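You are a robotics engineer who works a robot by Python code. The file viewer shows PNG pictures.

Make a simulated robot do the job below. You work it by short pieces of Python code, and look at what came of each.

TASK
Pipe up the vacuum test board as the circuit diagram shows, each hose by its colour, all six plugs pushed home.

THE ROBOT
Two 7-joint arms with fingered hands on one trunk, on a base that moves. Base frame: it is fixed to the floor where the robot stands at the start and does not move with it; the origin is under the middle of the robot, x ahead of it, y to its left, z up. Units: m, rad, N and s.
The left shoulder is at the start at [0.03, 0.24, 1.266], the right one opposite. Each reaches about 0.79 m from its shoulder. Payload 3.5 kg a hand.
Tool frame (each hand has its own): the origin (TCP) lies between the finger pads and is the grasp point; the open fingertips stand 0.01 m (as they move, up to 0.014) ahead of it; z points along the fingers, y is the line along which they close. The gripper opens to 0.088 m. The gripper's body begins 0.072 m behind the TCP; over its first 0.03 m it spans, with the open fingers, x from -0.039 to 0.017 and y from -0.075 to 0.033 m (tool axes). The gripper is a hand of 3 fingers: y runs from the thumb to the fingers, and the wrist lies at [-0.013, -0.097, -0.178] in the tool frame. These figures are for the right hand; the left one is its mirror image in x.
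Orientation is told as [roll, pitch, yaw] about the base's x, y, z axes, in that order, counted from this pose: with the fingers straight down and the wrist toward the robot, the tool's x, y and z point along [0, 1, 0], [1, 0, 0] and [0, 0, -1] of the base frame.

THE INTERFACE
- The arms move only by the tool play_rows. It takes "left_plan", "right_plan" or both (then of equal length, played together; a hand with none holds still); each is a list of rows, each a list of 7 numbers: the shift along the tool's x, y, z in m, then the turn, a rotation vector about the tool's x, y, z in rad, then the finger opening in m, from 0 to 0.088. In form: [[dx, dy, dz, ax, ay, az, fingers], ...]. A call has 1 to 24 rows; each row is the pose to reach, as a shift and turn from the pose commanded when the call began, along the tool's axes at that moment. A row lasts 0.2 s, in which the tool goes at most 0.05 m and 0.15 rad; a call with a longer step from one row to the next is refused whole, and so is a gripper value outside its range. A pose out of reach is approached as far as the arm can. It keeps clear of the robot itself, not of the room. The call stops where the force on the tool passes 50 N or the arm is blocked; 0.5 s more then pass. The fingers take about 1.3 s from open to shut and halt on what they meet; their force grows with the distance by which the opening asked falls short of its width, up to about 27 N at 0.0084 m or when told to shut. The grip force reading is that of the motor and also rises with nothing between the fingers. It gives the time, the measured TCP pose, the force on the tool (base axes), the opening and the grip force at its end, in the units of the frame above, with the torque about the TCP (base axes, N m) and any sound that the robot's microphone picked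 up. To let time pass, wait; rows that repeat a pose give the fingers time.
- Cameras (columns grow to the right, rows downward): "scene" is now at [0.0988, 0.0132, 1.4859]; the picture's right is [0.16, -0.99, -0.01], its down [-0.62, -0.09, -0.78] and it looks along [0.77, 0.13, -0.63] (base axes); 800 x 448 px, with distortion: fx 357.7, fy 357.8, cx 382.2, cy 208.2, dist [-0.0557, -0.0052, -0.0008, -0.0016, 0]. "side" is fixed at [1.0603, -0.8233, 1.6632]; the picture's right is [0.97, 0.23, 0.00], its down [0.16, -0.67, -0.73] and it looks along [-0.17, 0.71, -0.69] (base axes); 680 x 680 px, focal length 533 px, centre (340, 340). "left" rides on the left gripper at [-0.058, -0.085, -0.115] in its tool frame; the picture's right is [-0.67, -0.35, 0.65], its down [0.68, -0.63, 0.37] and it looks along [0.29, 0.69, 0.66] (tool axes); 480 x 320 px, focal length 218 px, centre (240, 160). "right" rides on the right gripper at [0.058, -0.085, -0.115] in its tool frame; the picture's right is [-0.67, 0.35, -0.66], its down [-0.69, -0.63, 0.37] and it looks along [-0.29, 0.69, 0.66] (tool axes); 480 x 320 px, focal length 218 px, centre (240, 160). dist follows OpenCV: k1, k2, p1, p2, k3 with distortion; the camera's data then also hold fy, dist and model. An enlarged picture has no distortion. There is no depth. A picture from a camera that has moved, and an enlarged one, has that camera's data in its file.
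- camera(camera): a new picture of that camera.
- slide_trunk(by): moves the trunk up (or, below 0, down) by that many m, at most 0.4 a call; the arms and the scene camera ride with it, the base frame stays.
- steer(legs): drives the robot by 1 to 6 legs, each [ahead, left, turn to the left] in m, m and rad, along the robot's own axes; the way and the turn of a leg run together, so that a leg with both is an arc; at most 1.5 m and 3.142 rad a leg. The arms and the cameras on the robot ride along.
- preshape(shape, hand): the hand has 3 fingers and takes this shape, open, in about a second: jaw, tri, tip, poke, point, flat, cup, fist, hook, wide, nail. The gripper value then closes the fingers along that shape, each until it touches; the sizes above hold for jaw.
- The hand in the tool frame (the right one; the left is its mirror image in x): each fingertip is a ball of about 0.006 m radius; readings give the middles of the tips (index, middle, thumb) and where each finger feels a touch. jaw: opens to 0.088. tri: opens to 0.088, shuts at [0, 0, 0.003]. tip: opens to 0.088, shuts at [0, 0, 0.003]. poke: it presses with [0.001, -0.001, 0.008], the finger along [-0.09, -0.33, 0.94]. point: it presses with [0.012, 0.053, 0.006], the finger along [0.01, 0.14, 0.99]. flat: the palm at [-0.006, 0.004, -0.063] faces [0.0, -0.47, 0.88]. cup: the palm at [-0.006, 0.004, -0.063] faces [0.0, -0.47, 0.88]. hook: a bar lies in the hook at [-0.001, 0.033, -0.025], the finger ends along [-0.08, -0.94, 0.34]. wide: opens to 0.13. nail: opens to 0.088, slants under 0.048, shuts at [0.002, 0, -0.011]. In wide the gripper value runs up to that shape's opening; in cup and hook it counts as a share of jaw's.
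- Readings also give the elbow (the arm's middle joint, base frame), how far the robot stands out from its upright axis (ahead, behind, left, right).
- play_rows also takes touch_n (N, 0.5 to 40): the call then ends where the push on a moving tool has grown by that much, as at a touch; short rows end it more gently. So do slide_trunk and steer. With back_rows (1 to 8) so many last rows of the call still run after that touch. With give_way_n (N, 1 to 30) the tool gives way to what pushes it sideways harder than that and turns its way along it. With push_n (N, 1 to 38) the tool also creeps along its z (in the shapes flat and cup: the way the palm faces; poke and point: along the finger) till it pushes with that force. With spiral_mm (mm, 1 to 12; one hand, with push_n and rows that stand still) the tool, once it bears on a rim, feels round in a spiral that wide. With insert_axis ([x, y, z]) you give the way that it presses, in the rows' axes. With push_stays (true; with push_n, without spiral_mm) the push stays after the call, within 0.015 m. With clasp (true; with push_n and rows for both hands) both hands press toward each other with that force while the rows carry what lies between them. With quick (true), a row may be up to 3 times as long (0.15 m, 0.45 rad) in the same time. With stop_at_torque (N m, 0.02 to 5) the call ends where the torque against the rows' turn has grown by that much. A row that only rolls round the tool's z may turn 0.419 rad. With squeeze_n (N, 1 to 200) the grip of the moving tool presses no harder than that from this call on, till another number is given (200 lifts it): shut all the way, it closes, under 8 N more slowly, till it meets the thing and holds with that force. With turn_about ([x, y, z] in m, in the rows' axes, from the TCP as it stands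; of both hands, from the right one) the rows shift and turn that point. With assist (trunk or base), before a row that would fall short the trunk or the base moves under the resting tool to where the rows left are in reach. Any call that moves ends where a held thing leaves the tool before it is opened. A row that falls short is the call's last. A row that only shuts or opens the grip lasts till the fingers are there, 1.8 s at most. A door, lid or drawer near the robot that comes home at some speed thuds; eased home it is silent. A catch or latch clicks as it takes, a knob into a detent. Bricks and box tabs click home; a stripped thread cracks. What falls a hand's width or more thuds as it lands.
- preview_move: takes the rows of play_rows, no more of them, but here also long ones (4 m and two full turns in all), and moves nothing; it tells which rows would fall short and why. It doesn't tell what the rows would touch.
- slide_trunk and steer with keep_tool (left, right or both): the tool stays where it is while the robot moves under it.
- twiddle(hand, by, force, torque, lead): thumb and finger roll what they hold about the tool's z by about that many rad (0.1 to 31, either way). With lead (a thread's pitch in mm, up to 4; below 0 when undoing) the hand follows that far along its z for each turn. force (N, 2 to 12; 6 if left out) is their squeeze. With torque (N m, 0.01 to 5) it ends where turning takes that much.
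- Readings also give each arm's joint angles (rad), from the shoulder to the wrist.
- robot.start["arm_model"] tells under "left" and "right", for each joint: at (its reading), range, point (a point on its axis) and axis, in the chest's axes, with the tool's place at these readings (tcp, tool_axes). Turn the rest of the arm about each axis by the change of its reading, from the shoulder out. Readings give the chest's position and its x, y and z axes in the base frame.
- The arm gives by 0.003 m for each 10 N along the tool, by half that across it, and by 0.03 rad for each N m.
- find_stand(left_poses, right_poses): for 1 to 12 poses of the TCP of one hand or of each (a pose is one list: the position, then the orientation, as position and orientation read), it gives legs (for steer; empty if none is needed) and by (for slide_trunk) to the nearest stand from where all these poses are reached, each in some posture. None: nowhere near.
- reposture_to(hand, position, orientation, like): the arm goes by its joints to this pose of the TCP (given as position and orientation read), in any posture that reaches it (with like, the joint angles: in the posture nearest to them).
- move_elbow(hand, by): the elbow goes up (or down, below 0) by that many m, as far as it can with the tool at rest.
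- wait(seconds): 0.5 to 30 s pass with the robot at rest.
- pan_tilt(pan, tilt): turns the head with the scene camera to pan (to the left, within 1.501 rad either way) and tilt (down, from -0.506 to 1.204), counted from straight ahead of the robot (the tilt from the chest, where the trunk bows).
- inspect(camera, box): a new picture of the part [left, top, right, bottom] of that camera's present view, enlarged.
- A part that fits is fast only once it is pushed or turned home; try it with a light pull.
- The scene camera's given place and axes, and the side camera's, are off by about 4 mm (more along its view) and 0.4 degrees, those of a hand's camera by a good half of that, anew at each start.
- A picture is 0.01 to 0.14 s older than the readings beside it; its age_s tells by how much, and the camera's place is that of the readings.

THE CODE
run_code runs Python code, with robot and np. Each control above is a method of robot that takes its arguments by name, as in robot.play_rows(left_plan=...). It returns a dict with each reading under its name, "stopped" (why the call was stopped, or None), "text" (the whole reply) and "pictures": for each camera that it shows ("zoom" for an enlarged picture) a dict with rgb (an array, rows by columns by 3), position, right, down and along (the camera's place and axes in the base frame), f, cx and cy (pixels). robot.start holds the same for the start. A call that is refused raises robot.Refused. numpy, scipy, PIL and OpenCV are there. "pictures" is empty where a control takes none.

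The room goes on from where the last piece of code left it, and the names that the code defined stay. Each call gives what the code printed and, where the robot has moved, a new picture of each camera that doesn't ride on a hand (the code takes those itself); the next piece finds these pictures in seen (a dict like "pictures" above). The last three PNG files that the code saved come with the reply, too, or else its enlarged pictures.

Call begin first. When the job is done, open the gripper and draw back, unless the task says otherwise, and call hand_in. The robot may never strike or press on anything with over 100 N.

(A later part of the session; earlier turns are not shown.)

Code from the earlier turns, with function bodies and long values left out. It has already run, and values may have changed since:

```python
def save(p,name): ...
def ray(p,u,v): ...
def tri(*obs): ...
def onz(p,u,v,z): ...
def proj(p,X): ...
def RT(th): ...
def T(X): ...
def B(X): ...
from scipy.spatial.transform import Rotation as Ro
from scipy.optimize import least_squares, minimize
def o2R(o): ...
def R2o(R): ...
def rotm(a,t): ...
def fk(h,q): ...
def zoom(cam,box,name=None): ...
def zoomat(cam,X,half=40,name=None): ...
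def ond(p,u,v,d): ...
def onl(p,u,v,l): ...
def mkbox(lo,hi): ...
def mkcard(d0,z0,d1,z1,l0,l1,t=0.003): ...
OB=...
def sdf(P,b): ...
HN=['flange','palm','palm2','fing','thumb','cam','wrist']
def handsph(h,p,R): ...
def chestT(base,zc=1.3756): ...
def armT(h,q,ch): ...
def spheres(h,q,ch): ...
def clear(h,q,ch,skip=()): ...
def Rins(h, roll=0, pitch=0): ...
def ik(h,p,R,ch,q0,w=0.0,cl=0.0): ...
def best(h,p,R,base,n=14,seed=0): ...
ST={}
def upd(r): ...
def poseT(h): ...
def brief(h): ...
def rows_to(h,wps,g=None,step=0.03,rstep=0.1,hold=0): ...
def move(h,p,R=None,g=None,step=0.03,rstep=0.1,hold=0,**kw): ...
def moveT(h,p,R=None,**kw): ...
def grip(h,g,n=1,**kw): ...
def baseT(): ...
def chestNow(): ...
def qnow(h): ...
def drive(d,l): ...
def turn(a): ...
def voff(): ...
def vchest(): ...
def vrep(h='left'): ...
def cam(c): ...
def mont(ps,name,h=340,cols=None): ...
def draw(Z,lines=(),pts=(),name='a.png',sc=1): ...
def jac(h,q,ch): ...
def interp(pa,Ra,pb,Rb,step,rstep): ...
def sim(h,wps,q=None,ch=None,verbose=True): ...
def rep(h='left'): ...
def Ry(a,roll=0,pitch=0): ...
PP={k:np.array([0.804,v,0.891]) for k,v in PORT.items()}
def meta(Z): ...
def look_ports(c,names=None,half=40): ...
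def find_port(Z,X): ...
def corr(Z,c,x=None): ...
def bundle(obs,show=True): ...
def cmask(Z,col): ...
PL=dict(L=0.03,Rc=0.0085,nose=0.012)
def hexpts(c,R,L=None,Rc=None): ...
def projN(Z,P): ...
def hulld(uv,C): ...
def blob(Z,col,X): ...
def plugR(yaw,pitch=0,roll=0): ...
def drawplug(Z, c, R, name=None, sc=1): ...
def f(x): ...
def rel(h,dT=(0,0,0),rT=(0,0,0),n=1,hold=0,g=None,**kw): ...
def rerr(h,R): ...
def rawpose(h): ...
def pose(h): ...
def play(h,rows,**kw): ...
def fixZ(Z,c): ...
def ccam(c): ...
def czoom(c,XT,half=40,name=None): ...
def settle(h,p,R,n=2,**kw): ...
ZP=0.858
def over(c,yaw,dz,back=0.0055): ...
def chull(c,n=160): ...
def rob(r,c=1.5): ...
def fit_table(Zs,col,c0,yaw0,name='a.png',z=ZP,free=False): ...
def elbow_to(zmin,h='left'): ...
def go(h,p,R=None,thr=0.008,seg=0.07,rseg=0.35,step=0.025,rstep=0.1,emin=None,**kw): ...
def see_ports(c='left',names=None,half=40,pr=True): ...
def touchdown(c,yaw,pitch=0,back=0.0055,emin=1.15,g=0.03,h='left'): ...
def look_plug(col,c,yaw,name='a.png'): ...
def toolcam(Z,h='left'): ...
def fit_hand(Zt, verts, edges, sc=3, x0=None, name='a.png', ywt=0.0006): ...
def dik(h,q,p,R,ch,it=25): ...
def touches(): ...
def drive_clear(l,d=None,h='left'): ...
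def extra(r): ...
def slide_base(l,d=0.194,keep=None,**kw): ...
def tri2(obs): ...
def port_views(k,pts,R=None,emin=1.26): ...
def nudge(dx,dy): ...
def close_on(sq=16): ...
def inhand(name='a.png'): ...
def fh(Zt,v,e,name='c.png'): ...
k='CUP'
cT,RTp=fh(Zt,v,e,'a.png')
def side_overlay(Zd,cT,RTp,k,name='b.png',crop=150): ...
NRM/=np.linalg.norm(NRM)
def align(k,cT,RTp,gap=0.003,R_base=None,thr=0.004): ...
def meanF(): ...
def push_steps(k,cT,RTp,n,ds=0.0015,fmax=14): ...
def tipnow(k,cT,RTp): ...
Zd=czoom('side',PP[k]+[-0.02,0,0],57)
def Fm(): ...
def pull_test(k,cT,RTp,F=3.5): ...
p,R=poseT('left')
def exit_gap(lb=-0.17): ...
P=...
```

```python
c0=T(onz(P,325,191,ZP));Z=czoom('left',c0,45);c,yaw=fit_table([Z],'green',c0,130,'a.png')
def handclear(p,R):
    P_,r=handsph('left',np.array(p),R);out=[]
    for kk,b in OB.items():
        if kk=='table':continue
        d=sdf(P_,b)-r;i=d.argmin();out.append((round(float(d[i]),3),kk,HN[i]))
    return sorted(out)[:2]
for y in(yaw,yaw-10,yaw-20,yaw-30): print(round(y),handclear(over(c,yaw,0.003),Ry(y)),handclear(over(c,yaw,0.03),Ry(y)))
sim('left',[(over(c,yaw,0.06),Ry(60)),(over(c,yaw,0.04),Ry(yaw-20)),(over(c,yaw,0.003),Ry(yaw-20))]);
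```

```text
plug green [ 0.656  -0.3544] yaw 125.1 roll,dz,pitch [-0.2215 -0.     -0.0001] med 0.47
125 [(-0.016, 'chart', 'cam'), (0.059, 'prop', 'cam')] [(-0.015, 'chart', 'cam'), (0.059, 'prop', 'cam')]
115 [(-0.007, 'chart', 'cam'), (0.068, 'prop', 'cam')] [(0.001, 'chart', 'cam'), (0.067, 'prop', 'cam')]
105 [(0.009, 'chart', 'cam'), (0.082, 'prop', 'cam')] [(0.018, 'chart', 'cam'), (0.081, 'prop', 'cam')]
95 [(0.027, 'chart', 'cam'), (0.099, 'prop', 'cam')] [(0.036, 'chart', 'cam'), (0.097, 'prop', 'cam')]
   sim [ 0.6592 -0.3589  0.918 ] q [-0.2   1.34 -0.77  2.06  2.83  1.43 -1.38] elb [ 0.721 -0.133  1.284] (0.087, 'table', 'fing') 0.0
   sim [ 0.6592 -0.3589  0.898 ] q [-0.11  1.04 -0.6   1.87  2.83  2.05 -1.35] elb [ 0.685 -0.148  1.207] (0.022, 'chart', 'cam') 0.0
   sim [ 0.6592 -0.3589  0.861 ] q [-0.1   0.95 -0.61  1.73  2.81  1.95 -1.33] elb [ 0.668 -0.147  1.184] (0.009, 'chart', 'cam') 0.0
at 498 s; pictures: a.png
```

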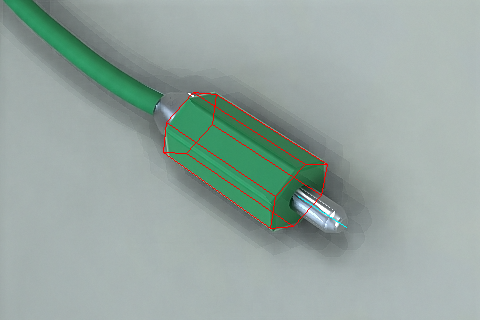

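```python
grip('left',0.04)
ok=go('left',(0.66,-0.335,0.93),Ry(60),thr=0.02,emin=1.17) and go('left',(0.651,-0.347,0.885),Ry(88),thr=0.02,emin=1.15)
if ok:
    moveT('left',(0.651,-0.347,0.873),Ry(88));r=moveT('left',(0.651,-0.347,0.853),Ry(88),step=0.0015,touch_n=2);rep();touches()
    Z0=ccam('left')
    rel('left',(0,0,0.002));rel('left',(0.04,0.002,0),n=12,touch_n=4);rep()
    rel('left',(-0.012,0,0),n=3,hold=2)
    P=ccam('left');mont([Z0,P],'b.png',320)
```

```text
t=502.1 left pT=[ 0.66   -0.3348  0.9297] elbowT=[ 0.7207 -0.1169  1.3012] F_T=[-0.4  0.3  0.1] w=0.0388 gf=0.1 q=[-0.33  1.39 -0.69  2.15  2.79  1.44 -1.35] stop=None
   clear [(0.099, 'table', 'fing'), (0.11, 'boxes', 'fing'), (0.116, 'knobs', 'fing')]
t=504.3 left pT=[ 0.6507 -0.3472  0.8854] elbowT=[ 0.6901 -0.1287  1.2201] F_T=[ 1.   0.7 -0.4] w=0.0388 gf=0.0 q=[-0.19  1.08 -0.67  1.94  2.77  1.82 -1.35] stop=None
   clear [(0.054, 'table', 'fing'), (0.063, 'chart', 'cam'), (0.116, 'boxes', 'fing')]
  > stopped in row 11 (left hand): the force on the tool changed by as much as was asked; the commanded pose now lies on the row's line, as far along as the tool got
t=507.6 left pT=[ 0.6523 -0.3472  0.8608] elbowT=[ 0.668  -0.1146  1.1908] F_T=[ 0.6 -0.3  0.3] w=0.0401 gf=0.1 q=[-0.23  0.96 -0.59  1.84  2.7   1.79 -1.44] stop=stopped in row 11 (left hand): the force on the tool changed by as much as was asked; the commanded pose now lies on the row's line, as far along as the tool got
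   clear [(0.03, 'table', 'fing'), (0.054, 'chart', 'cam'), (0.101, 'feeder', 'fore2')]
   tips [[-0.0044, 0.0266, 0.0033], [0.0091, 0.0258, 0.0033], [0.0002, -0.0269, 0.0016]] touch [None, [0.0054, 0.0249, 0.0099], None]
t=511.0 left pT=[ 0.692  -0.345   0.8617] elbowT=[ 0.6587 -0.0878  1.1821] F_T=[-0.2 -0.5  0. ] w=0.0401 gf=0.1 q=[-0.34  0.89 -0.37  1.78  2.72  1.67 -1.58] stop=None
   clear [(0.031, 'table', 'fing'), (0.043, 'chart', 'cam'), (0.075, 'boxes', 'fing')]
at 512 s; pictures: scene, side, b.png
```

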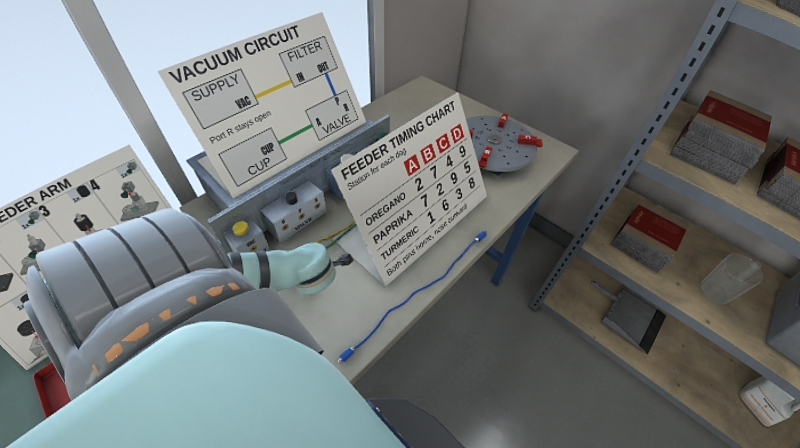

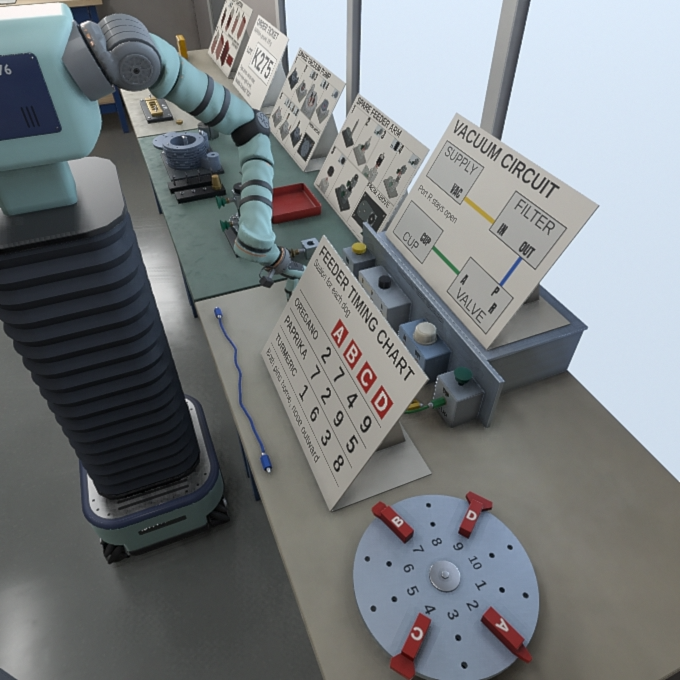

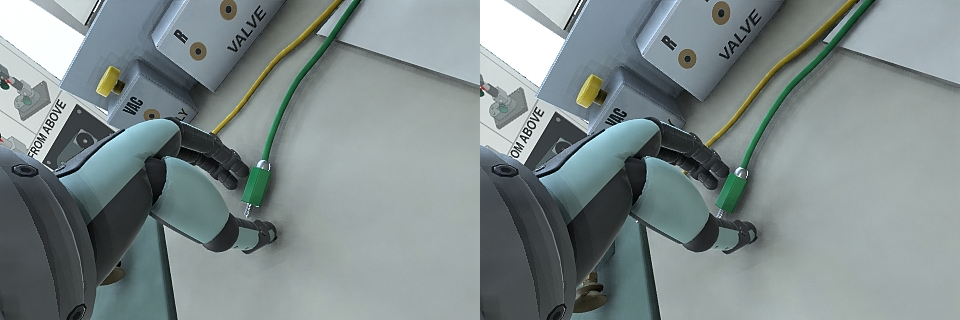

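```python
c0=T(onz(P,252,193,ZP));c,yaw=look_plug('green',c0,108,'a.png')
for y in(yaw,yaw-5,yaw-10): print(round(y),handclear(over(c,yaw,0.003),Ry(y)),handclear(over(c,yaw,0.03),Ry(y)))
```

```text
plug green [ 0.6853 -0.3478] yaw 114.9 roll,dz,pitch [-0.1688 -0.      0.0006] med 0.94
table 0.8523 plug centre in tool [-0.0027  0.0053  0.0028]
115 [(0.001, 'chart', 'cam'), (0.074, 'prop', 'cam')] [(-0.001, 'chart', 'cam'), (0.074, 'prop', 'cam')]
110 [(0.004, 'chart', 'cam'), (0.079, 'prop', 'cam')] [(0.004, 'chart', 'cam'), (0.079, 'prop', 'cam')]
105 [(0.01, 'chart', 'cam'), (0.083, 'boxes', 'fing')] [(0.011, 'chart', 'cam'), (0.083, 'boxes', 'fing')]
at 512 s; pictures: a.png
```

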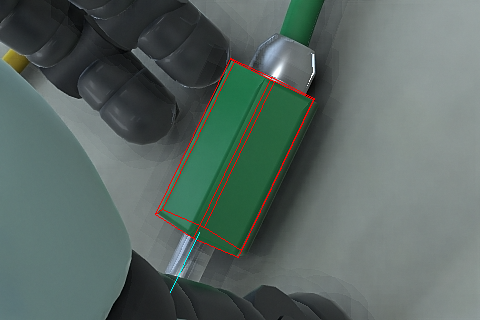

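```python
rel('left',(0,0.012,0),n=3);grip('left',0.031)
rel('left',(0.027,0,0),n=9,touch_n=4);rep()
rel('left',(-0.009,0,0),n=3);rel('left',(0,-0.008,0),n=2,hold=2)
P=ccam('left');save(P,'b.png');p,R=poseT('left')
c,yaw=look_plug('green',p+[0,-0.003,0],105,'a.png')
for y in(yaw,yaw-5,yaw-10): print(round(y),handclear(over(c,yaw,0.003),Ry(y)),handclear(over(c,yaw,0.03),Ry(y)))
```

```text
t=516.3 left pT=[ 0.7072 -0.3328  0.8623] elbowT=[ 0.6609 -0.077   1.1882] F_T=[-0.6  0.5  0. ] w=0.0331 gf=0.1 q=[-0.38  0.91 -0.33  1.77  2.76  1.6  -1.56] stop=None
   clear [(0.032, 'table', 'fing'), (0.054, 'chart', 'cam'), (0.059, 'boxes', 'fing')]
plug green [ 0.7016 -0.3448] yaw 108.9 roll,dz,pitch [-0.1543 -0.     -0.0016] med 0.94
table 0.8525 plug centre in tool [-0.0036  0.0037  0.0028]
109 [(0.012, 'chart', 'cam'), (0.068, 'boxes', 'fing')] [(0.008, 'chart', 'cam'), (0.068, 'boxes', 'fing')]
104 [(0.015, 'chart', 'cam'), (0.067, 'boxes', 'fing')] [(0.014, 'chart', 'cam'), (0.067, 'boxes', 'fing')]
99 [(0.021, 'chart', 'cam'), (0.065, 'boxes', 'fing')] [(0.021, 'chart', 'cam'), (0.065, 'boxes', 'fing')]
at 518 s; pictures: scene, side, b.png, a.png
```

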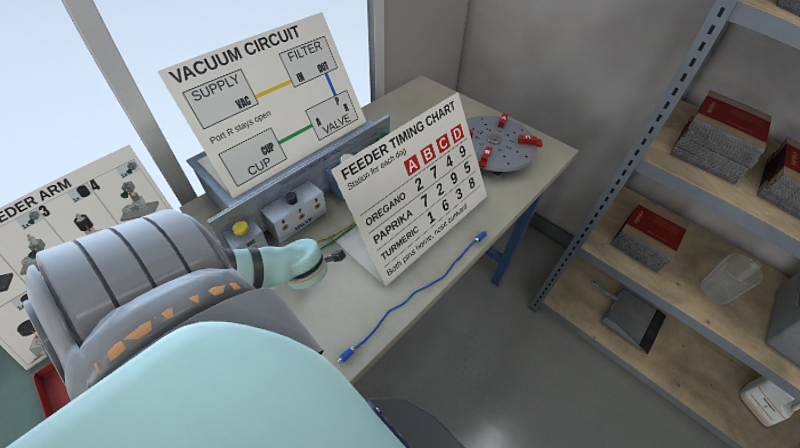

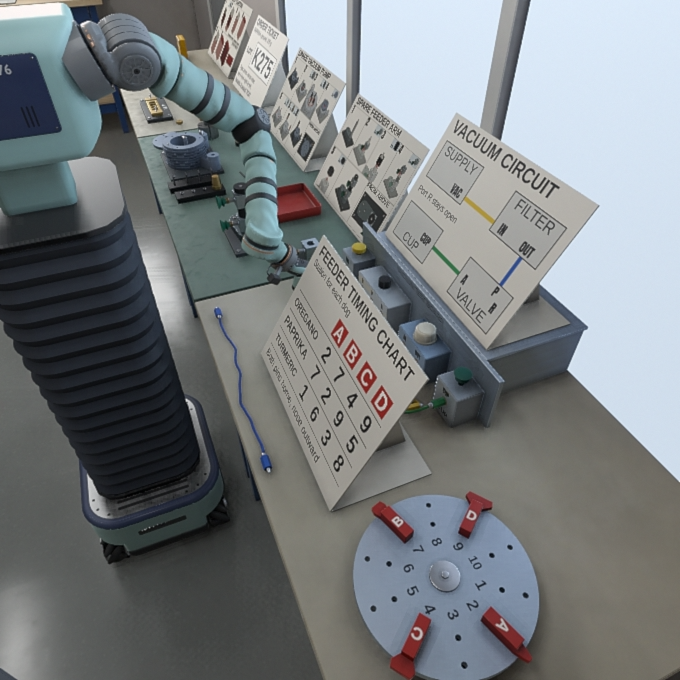

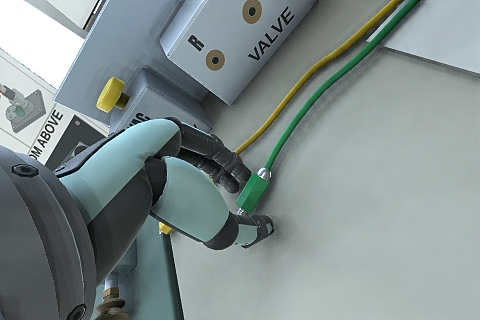

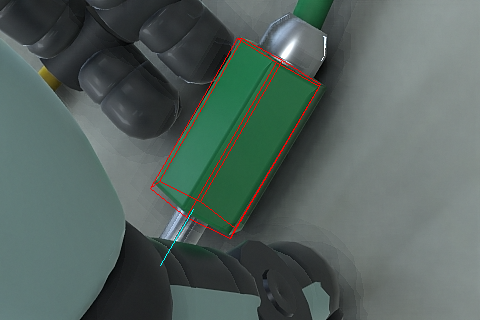

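```python
c=np.array([0.7027,-0.344,ZP]);yh=106
rel('left',(0,0,0.018),n=3)
ok=go('left',over(c,yh,0.022),Ry(yh),thr=0.01,step=0.008,rstep=0.05)
if ok:
    moveT('left',over(c,yh,0.012),Ry(yh));r=moveT('left',over(c,yh,-0.005),Ry(yh),step=0.0015,touch_n=2);rep();touches()
    c2,y2=look_plug('green',c,109,'a.png')
```

```text
t=520.8 left pT=[ 0.7041 -0.3492  0.88  ] elbowT=[ 0.6233 -0.088   1.1484] F_T=[-0.5  0.2  0. ] w=0.0331 gf=0.1 q=[-0.31  0.71 -0.12  1.76  2.57  1.96 -1.75] stop=None
   clear [(0.015, 'chart', 'cam'), (0.05, 'table', 'fing'), (0.066, 'boxes', 'fing')]
  > stopped in row 9 (left hand): the force on the tool changed by as much as was asked; the commanded pose now lies on the row's line, as far along as the tool got
t=523.7 left pT=[ 0.704  -0.35    0.8595] elbowT=[ 0.617  -0.0962  1.1386] F_T=[-0.1  0.2  1.1] w=0.0332 gf=0.1 q=[-0.28  0.67 -0.14  1.67  2.56  1.92 -1.73] stop=stopped in row 9 (left hand): the force on the tool changed by as much as was asked; the commanded pose now lies on the row's line, as far along as the tool got
   clear [(0.015, 'chart', 'cam'), (0.03, 'table', 'fing'), (0.06, 'feeder', 'fore1')]
   tips [[-0.0052, 0.0221, 0.0023], [0.0098, 0.0204, 0.0033], [-0.0001, -0.0222, 0.0021]] touch [None, [0.0061, 0.019, 0.0095], [-0.0036, -0.0253, 0.0104]]
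plug green [ 0.7033 -0.343 ] yaw 108.1 roll,dz,pitch [-0.1022 -0.     -0.0001] med 0.4
table 0.8497 plug centre in tool [0.0069 0.0012 0.0028]
at 524 s; pictures: scene, side, a.png
```

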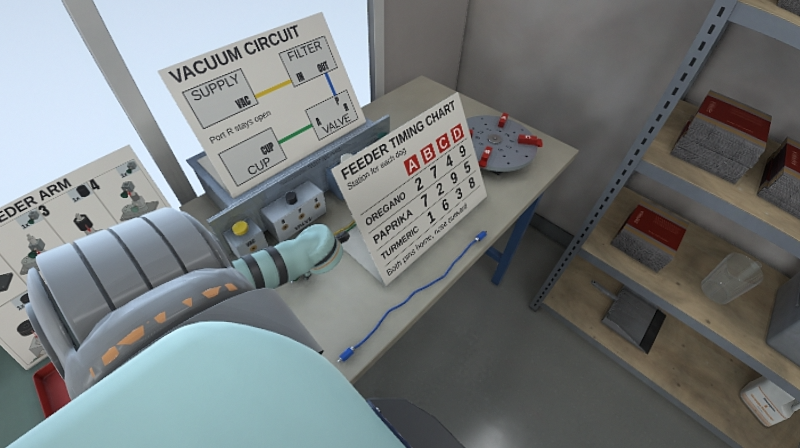

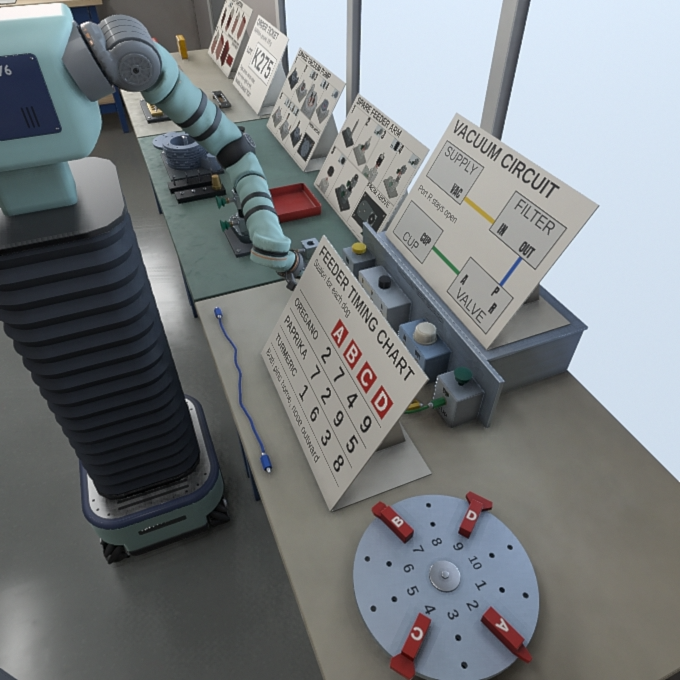

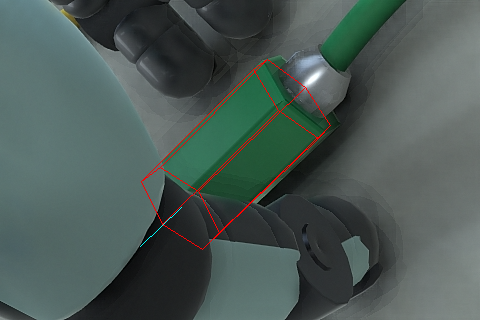

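```python
nudge(0.0003,0.0008);close_on(16)
path=[((0.712,-0.348,0.89),Ry(92)),((0.73,-0.385,0.90),Ry(55)),((0.755,-0.43,0.90),Ry(22)),((0.772,-0.47,0.90),Ry(5))]
q,w,e=sim('left',path)
Ps=[]
if w[0]>0.012:
  for p,R in path:
    if not go('left',p,R,thr=0.012,emin=1.17,step=0.012,rstep=0.08): break
    Ps.append(ccam('left'))
  touches();mont(Ps,'b.png',320,cols=2);Zt=inhand('a.png')
```

```text
> stopped in row 1 (left hand): the held thing left the tool; the commanded pose is now the measured one
   tips [[-0.0054, 0.0099, 0.0026], [0.0094, 0.0093, 0.0033], [0.0004, -0.0115, 0.0022]] touch [[-0.0059, 0.0075, 0.0017], [0.0094, 0.0067, 0.0022], [-0.0004, -0.0082, 0.0029]]
   w 0.0097 15.9
   sim [ 0.712 -0.348  0.89 ] q [-0.39  0.75 -0.1   1.82  2.63  1.77 -1.84] elb [ 0.633 -0.067  1.16 ] (0.017, 'chart', 'cam') 0.0
   sim [ 0.73  -0.385  0.9  ] q [-0.34  0.25  0.46  1.8   2.84  1.23 -2.9 ] elb [ 0.52  -0.068  1.094] (0.024, 'feeder', 'fore1') 0.0002
   sim [ 0.755 -0.43   0.9  ] q [ 0.42  1.51 -1.55  1.57  2.62  0.43 -0.82] elb [ 0.728 -0.216  1.339] (0.001, 'knobs', 'fing') 0.1264
   sim [ 0.772 -0.47   0.9  ] q [ 0.16  1.39 -1.03  1.3   2.23 -0.05 -0.62] elb [ 0.724 -0.196  1.298] (0.02, 'boxes', 'fing') 0.0001
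at 530 s; pictures: scene, side
```

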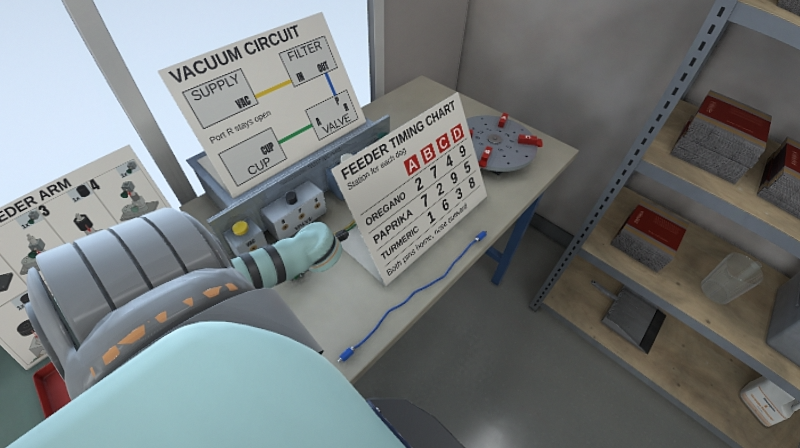

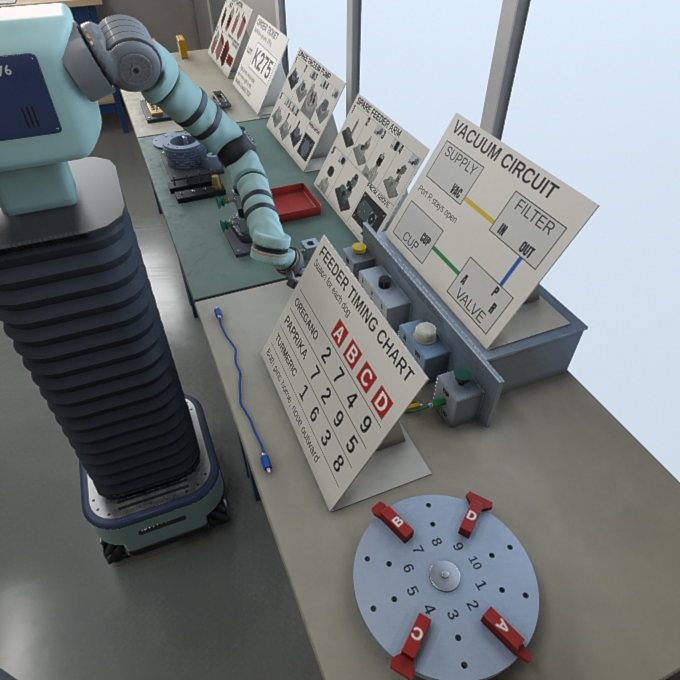

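```python
Zt=inhand('a.png')
path=[((0.710,-0.348,0.885),92,1.21),((0.716,-0.36,0.895),78,1.25),((0.724,-0.375,0.90),64,1.29),((0.733,-0.39,0.90),50,1.32),((0.743,-0.41,0.90),36,1.33),((0.755,-0.43,0.90),22,1.33)]
Ps=[]
for p,y,ez in path:
    if not go('left',p,Ry(y),thr=0.012,step=0.012,rstep=0.08): break
    elbow_to(ez-0.02);print('      q',qnow('left').round(2),round(ST['left_elbow'][2],3));Ps.append(ccam('left'))
touches();mont(Ps,'b.png',320,cols=3);Zt=inhand('c.png')
```

```text
t=531.3 left pT=[ 0.7104 -0.3478  0.8849] elbowT=[ 0.6262 -0.0703  1.1597] F_T=[-0.3  0.7  0.3] w=0.0091 gf=15.6 q=[-0.39  0.74 -0.11  1.81  2.62  1.77 -1.83] stop=None
   clear [(0.034, 'chart', 'cam'), (0.055, 'table', 'fing'), (0.057, 'boxes', 'fing')]
      q [-0.31  1.   -0.38  1.81  2.82  1.72 -1.52] 1.208
t=533.4 left pT=[ 0.7159 -0.3594  0.8949] elbowT=[ 0.675  -0.0794  1.2097] F_T=[-1.5  1.   0.5] w=0.0091 gf=16.6 q=[-0.4   0.97 -0.26  1.85  2.82  1.53 -1.7 ] stop=None
   clear [(0.049, 'chart', 'cam'), (0.051, 'boxes', 'fing'), (0.06, 'knobs', 'fing')]
      q [-0.37  1.05 -0.34  1.85  2.86  1.51 -1.61] 1.22
t=535.3 left pT=[ 0.7242 -0.3745  0.8994] elbowT=[ 0.6491 -0.0549  1.1857] F_T=[ 0.4 -0.2  0.2] w=0.0091 gf=16.1 q=[-0.46  0.83 -0.06  1.83  2.87  1.32 -2.04] stop=None
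   clear [(0.042, 'boxes', 'fing'), (0.051, 'knobs', 'fing'), (0.059, 'chart', 'cam')]
      q [-0.46  0.83 -0.06  1.83  2.87  1.32 -2.03] 1.186
!! not moving: predicted (0.023, 'feeder', 'fore1') 0.0236 at [ 0.733 -0.39   0.9  ]
t=535.8 left pT=[ 0.7242 -0.3745  0.8994] elbowT=[ 0.6491 -0.0549  1.1857] F_T=[ 1.  -0.2 -0.6] w=0.0091 gf=16.0 q=[-0.46  0.83 -0.06  1.83  2.87  1.32 -2.03] stop=None
   clear [(0.042, 'boxes', 'fing'), (0.051, 'knobs', 'fing'), (0.059, 'chart', 'cam')]
   tips [[-0.0048, 0.0104, 0.0028], [0.0094, 0.0093, 0.0033], [0.0004, -0.0115, 0.0022]] touch [[-0.0054, 0.007, 0.0024], [0.0093, 0.0058, 0.0024], [0.0005, -0.0079, 0.0035]]
at 536 s; pictures: scene, side, a.png, b.png, c.png
```

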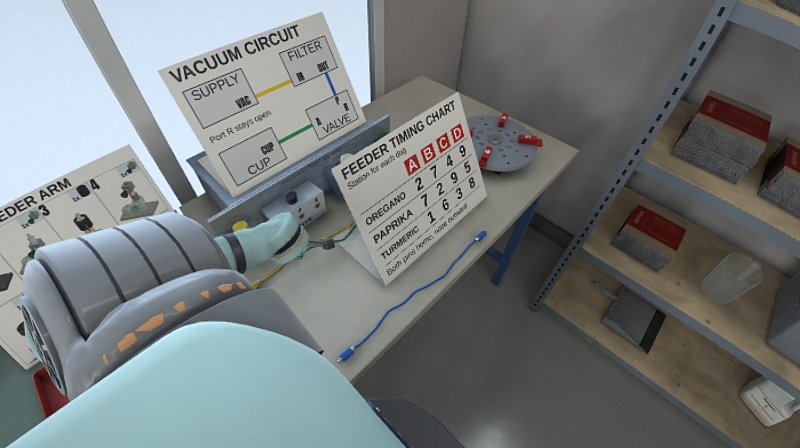

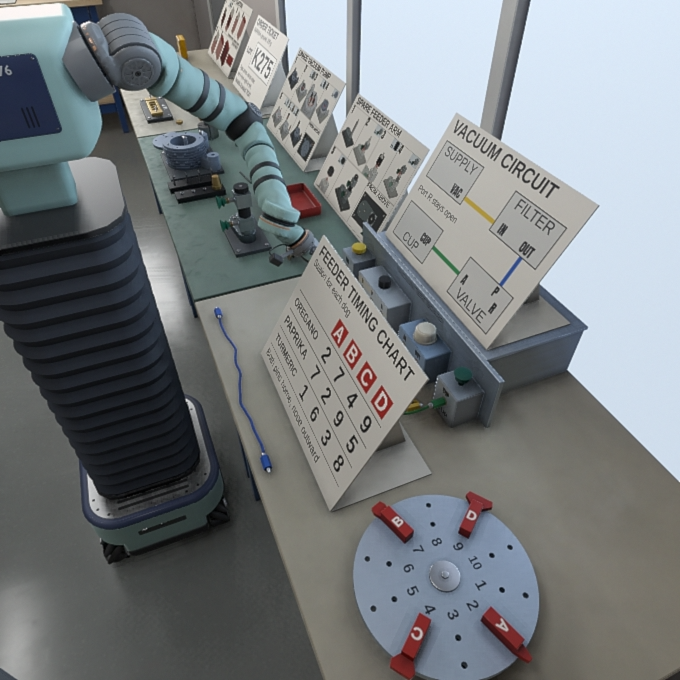

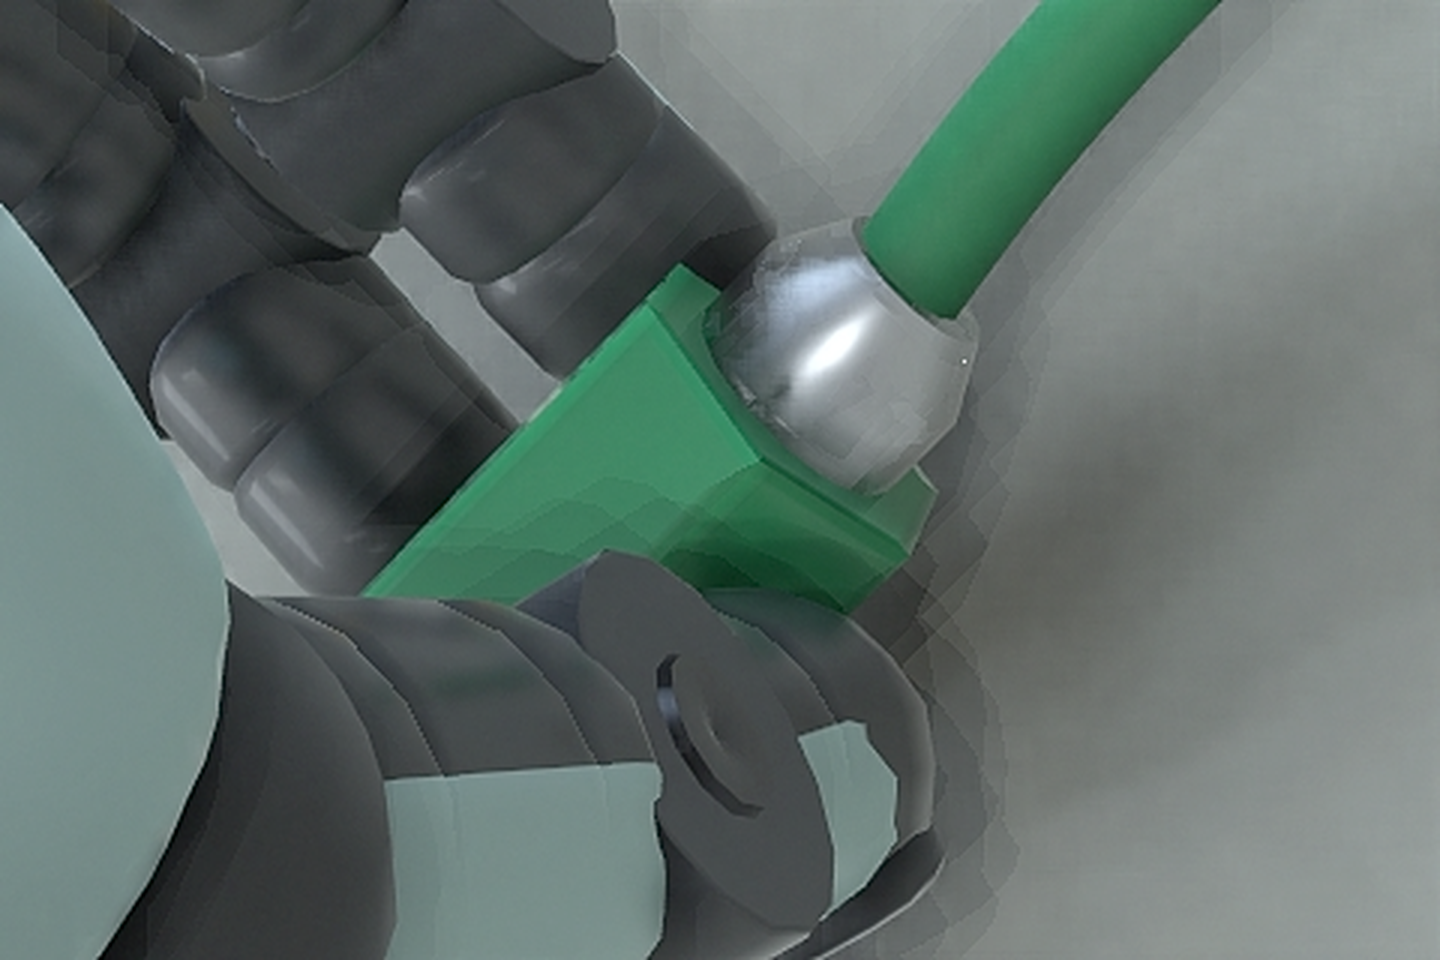

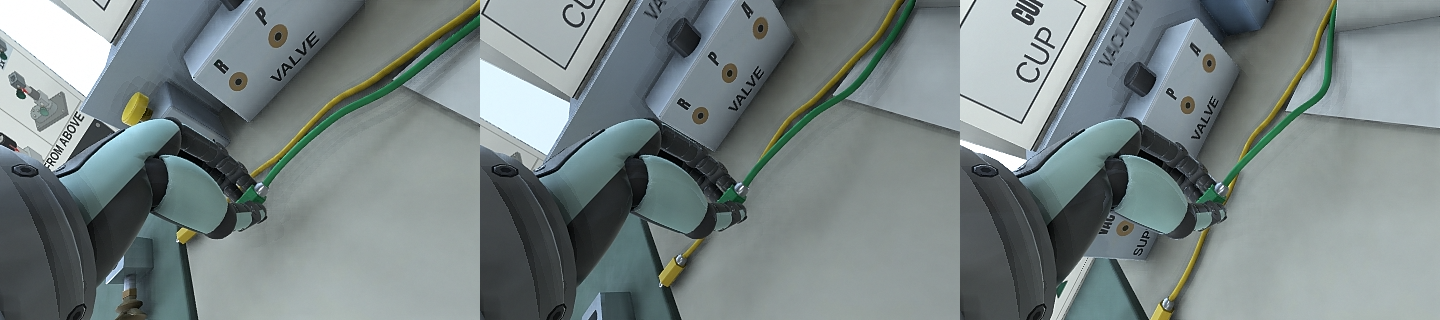

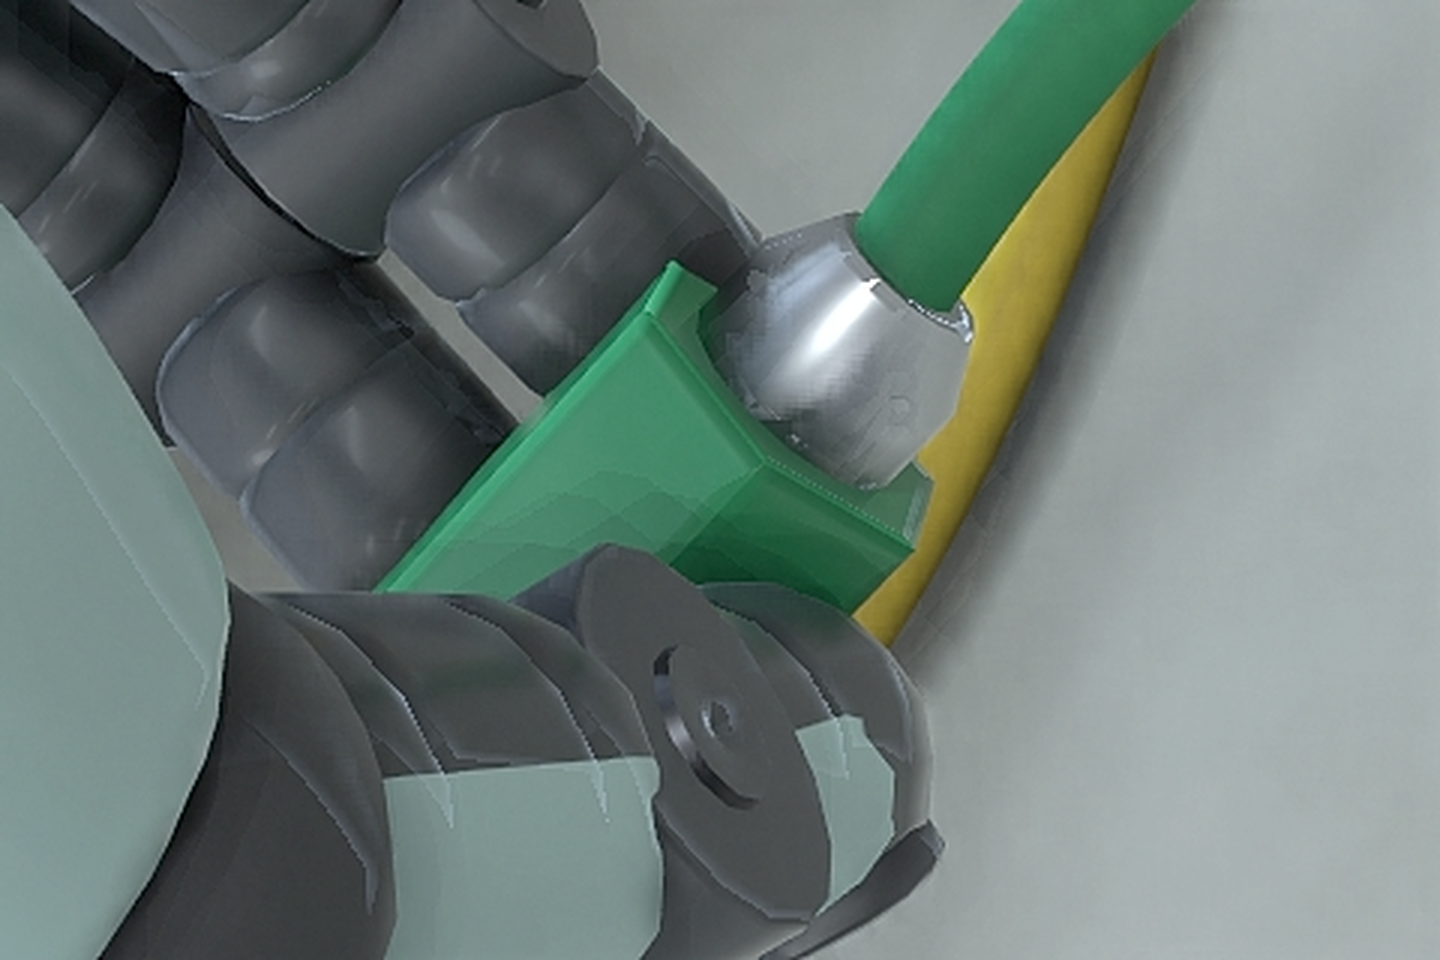

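```python
def ik_el(h,p,R,ch,q0,ez):
    def f(q):
        pp,RR,pts=armT(h,q,ch);return np.r_[(pp-p)*10,Ro.from_matrix(RR@R.T).as_rotvec(),(pts[3][2]-ez)*3,(q-q0)*1e-3]
    s=least_squares(f,q0,max_nfev=40);return s.x,np.linalg.norm(s.fun[:7])
c_,Rc_=chestNow()
for dl,d in[(0,0.724),(0,0.68),(0.1,0.724),(0.1,0.68),(-0.08,0.724),(-0.08,0.68)]:
    ch=(c_+[0,dl,0],Rc_);print('base dl',dl,'d',d)
    for ez in(1.2,1.26,1.32):
        q=qnow('left');out=[]
        for y in(64,55,45,35,25,15,5):
            q,e=ik_el('left',np.array([d,-0.39,0.90]),Ry(y),ch,q,ez);out.append('%d:%.2f/%.2f%s'%(y,q[4],q[5],'!' if e>0.01 else ''))
        print('   ',ez,*out)
```

```text
base dl 0 d 0.724
    1.2 64:2.90/1.33 55:2.95/1.17 45:3.06/1.00 35:3.21/0.85 25:3.42/0.72 15:3.70/0.65 5:4.00/0.64
    1.26 64:3.00/1.26 55:3.00/1.11 45:3.03/0.94 35:3.10/0.76 25:3.24/0.59 15:3.50/0.43 5:3.95/0.33
    1.32 64:3.06/1.15 55:2.99/1.05 45:2.93/0.90 35:2.88/0.74 25:2.83/0.57 15:2.77/0.39 5:2.60/0.21
base dl 0 d 0.68
    1.2 64:2.80/1.46 55:2.84/1.31 45:2.91/1.13 35:3.04/0.96 25:3.21/0.81 15:3.46/0.70 5:3.75/0.64
    1.26 64:2.91/1.41 55:2.90/1.27 45:2.90/1.10 35:2.95/0.92 25:3.04/0.73 15:3.21/0.56 5:3.51/0.41
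    1.32 64:3.01/1.30 55:2.92/1.21 45:2.84/1.08 35:2.79/0.93 25:2.75/0.76 15:2.72/0.57 5:2.67/0.38
base dl 0.1 d 0.724
    1.2 64:3.02/1.34 55:3.06/1.21 45:3.14/1.05 35:3.26/0.89 25:3.44/0.76 15:3.69/0.66 5:3.99/0.62
    1.26 64:3.20/1.22 55:3.19/1.09 45:3.21/0.94 35:3.26/0.77 25:3.37/0.60 15:3.59/0.44 5:4.01/0.33
    1.32 64:3.35/1.04 55:3.27/0.94 45:3.18/0.82 35:3.11/0.67 25:3.04/0.51 15:2.93/0.34 5:2.60/0.18
base dl 0.1 d 0.68
    1.2 64:2.95/1.47 55:2.97/1.33 45:3.03/1.17 35:3.13/1.01 25:3.27/0.85 15:3.47/0.73 5:3.74/0.65
    1.26 64:3.14/1.35 55:3.11/1.23 45:3.11/1.08 35:3.13/0.92 25:3.20/0.74 15:3.34/0.57 5:3.60/0.42
    1.32 64:3.31/1.17 55:3.21/1.08 45:3.13/0.97 35:3.05/0.84 25:2.99/0.68 15:2.93/0.51 5:2.84/0.34
base dl -0.08 d 0.724
    1.2 64:2.84/1.22 55:2.93/1.06 45:3.07/0.89 35:3.28/0.76 25:3.55/0.67 15:3.85/0.64 5:4.11/0.68
    1.26 64:2.86/1.20 55:2.88/1.04 45:2.94/0.85 35:3.06/0.67 25:3.27/0.50 15:3.64/0.37 5:4.17/0.33
    1.32 64:2.86/1.17 55:2.80/1.05 45:2.75/0.89 35:2.71/0.71 25:2.68/0.52 15:2.63/0.33 5:2.42/0.15
base dl -0.08 d 0.68
    1.2 64:2.70/1.35 55:2.77/1.18 45:2.90/0.99 35:3.08/0.83 25:3.32/0.72 15:3.61/0.65 5:3.90/0.66
    1.26 64:2.75/1.37 55:2.75/1.20 45:2.78/1.01 35:2.86/0.81 25:3.01/0.63 15:3.27/0.47 5:3.69/0.36
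    1.32 64:2.78/1.36 55:2.70/1.25 45:2.64/1.10 35:2.60/0.92 25:2.58/0.72 15:2.56/0.52 5:2.53/0.33
at 536 s; pictures: none, as the robot has not moved
```

```python
go('left',(0.70,-0.378,0.90),Ry(64),thr=0.012,step=0.012)
r=slide_base(-0.235,keep='left');rep()
elbow_to(1.32);rep()
path=[((0.705,-0.39,0.90),50,1.34),((0.718,-0.405,0.90),36,1.35),((0.74,-0.43,0.90),22,1.34),((0.76,-0.46,0.90),10,1.32)]
Ps=[]
if ST['left_elbow'][2]>1.29:
  for p,y,ez in path:
    if not go('left',p,Ry(y),thr=0.012,step=0.012,rstep=0.08): break
    elbow_to(ez-0.02);print('      q',qnow('left').round(2),round(ST['left_elbow'][2],3));Ps.append(ccam('left'))
  touches();mont(Ps,'b.png',320,cols=2);Zt=inhand('c.png')
```

```text
t=536.9 left pT=[ 0.6994 -0.3781  0.8995] elbowT=[ 0.6443 -0.0546  1.1795] F_T=[0.2 1.3 0.3] w=0.0091 gf=16.5 q=[-0.44  0.81 -0.11  1.88  2.78  1.4  -2.02] stop=None
   clear [(0.062, 'chart', 'cam'), (0.067, 'boxes', 'fing'), (0.071, 'table', 'fing')]
base [ 0.1992 -0.2352 -1.5739] None
t=539.6 left pT=[ 0.6994 -0.3777  0.9013] elbowT=[ 0.6325 -0.0722  1.2138] F_T=[ 0.1 -0.3 -0.5] w=0.0083 gf=15.8 q=[-0.75  0.77 -0.04  2.01  2.73  1.24 -1.91] stop=None
   clear [(0.061, 'chart', 'cam'), (0.066, 'boxes', 'fing'), (0.07, 'table', 'fing')]
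t=541.5 left pT=[ 0.6994 -0.3777  0.9013] elbowT=[ 0.7366 -0.273   1.3349] F_T=[0.1 0.4 0.2] w=0.0082 gf=16.5 q=[ 0.15  1.52 -1.49  2.04  2.71  1.31 -0.8 ] stop=None
   clear [(0.061, 'chart', 'cam'), (0.067, 'boxes', 'fing'), (0.072, 'table', 'fing')]
t=542.7 left pT=[ 0.7058 -0.3901  0.899 ] elbowT=[ 0.7393 -0.2676  1.3432] F_T=[ 0.3  0.3 -0.8] w=0.0082 gf=16.4 q=[ 0.14  1.55 -1.5   2.    2.6   1.13 -0.83] stop=None
   clear [(0.065, 'boxes', 'fing'), (0.071, 'table', 'fing'), (0.073, 'chart', 'cam')]
      q [ 0.14  1.55 -1.5   2.    2.6   1.13 -0.83] 1.343
t=544.1 left pT=[ 0.7182 -0.4053  0.8998] elbowT=[ 0.738  -0.2651  1.3516] F_T=[0.2 0.5 0.1] w=0.0084 gf=16.1 q=[ 0.13  1.58 -1.5   1.92  2.45  0.92 -0.78] stop=None
   clear [(0.057, 'boxes', 'fing'), (0.066, 'knobs', 'fing'), (0.072, 'table', 'fing')]
      q [ 0.13  1.58 -1.5   1.92  2.45  0.92 -0.78] 1.352
t=545.3 left pT=[ 0.7399 -0.4297  0.8996] elbowT=[ 0.7394 -0.2716  1.358 ] F_T=[ 0.8 -0.4 -0.3] w=0.0084 gf=16.0 q=[ 0.14  1.6  -1.46  1.77  2.28  0.65 -0.67] stop=None
   clear [(0.042, 'boxes', 'fing'), (0.051, 'knobs', 'fing'), (0.069, 'table', 'fing')]
      q [ 0.14  1.6  -1.46  1.77  2.28  0.65 -0.67] 1.358
t=546.7 left pT=[ 0.76   -0.4607  0.9005] elbowT=[ 0.7409 -0.2704  1.3523] F_T=[ 0.1 -0.5 -0.4] w=0.0084 gf=16.3 q=[ 0.12  1.58 -1.36  1.61  1.95  0.4  -0.39] stop=None
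   clear [(0.028, 'boxes', 'fing'), (0.037, 'knobs', 'palm2'), (0.071, 'table', 'fing')]
      q [ 0.12  1.58 -1.36  1.61  1.95  0.4  -0.39] 1.352
   tips [[-0.0048, 0.0104, 0.0028], [0.0094, 0.0093, 0.0033], [-0.0003, -0.0111, 0.0021]] touch [[-0.0053, 0.0071, 0.0027], [0.0091, 0.0059, 0.0035], [0.0008, -0.0081, 0.0032]]
at 547 s; pictures: scene, side, b.png, c.png
```

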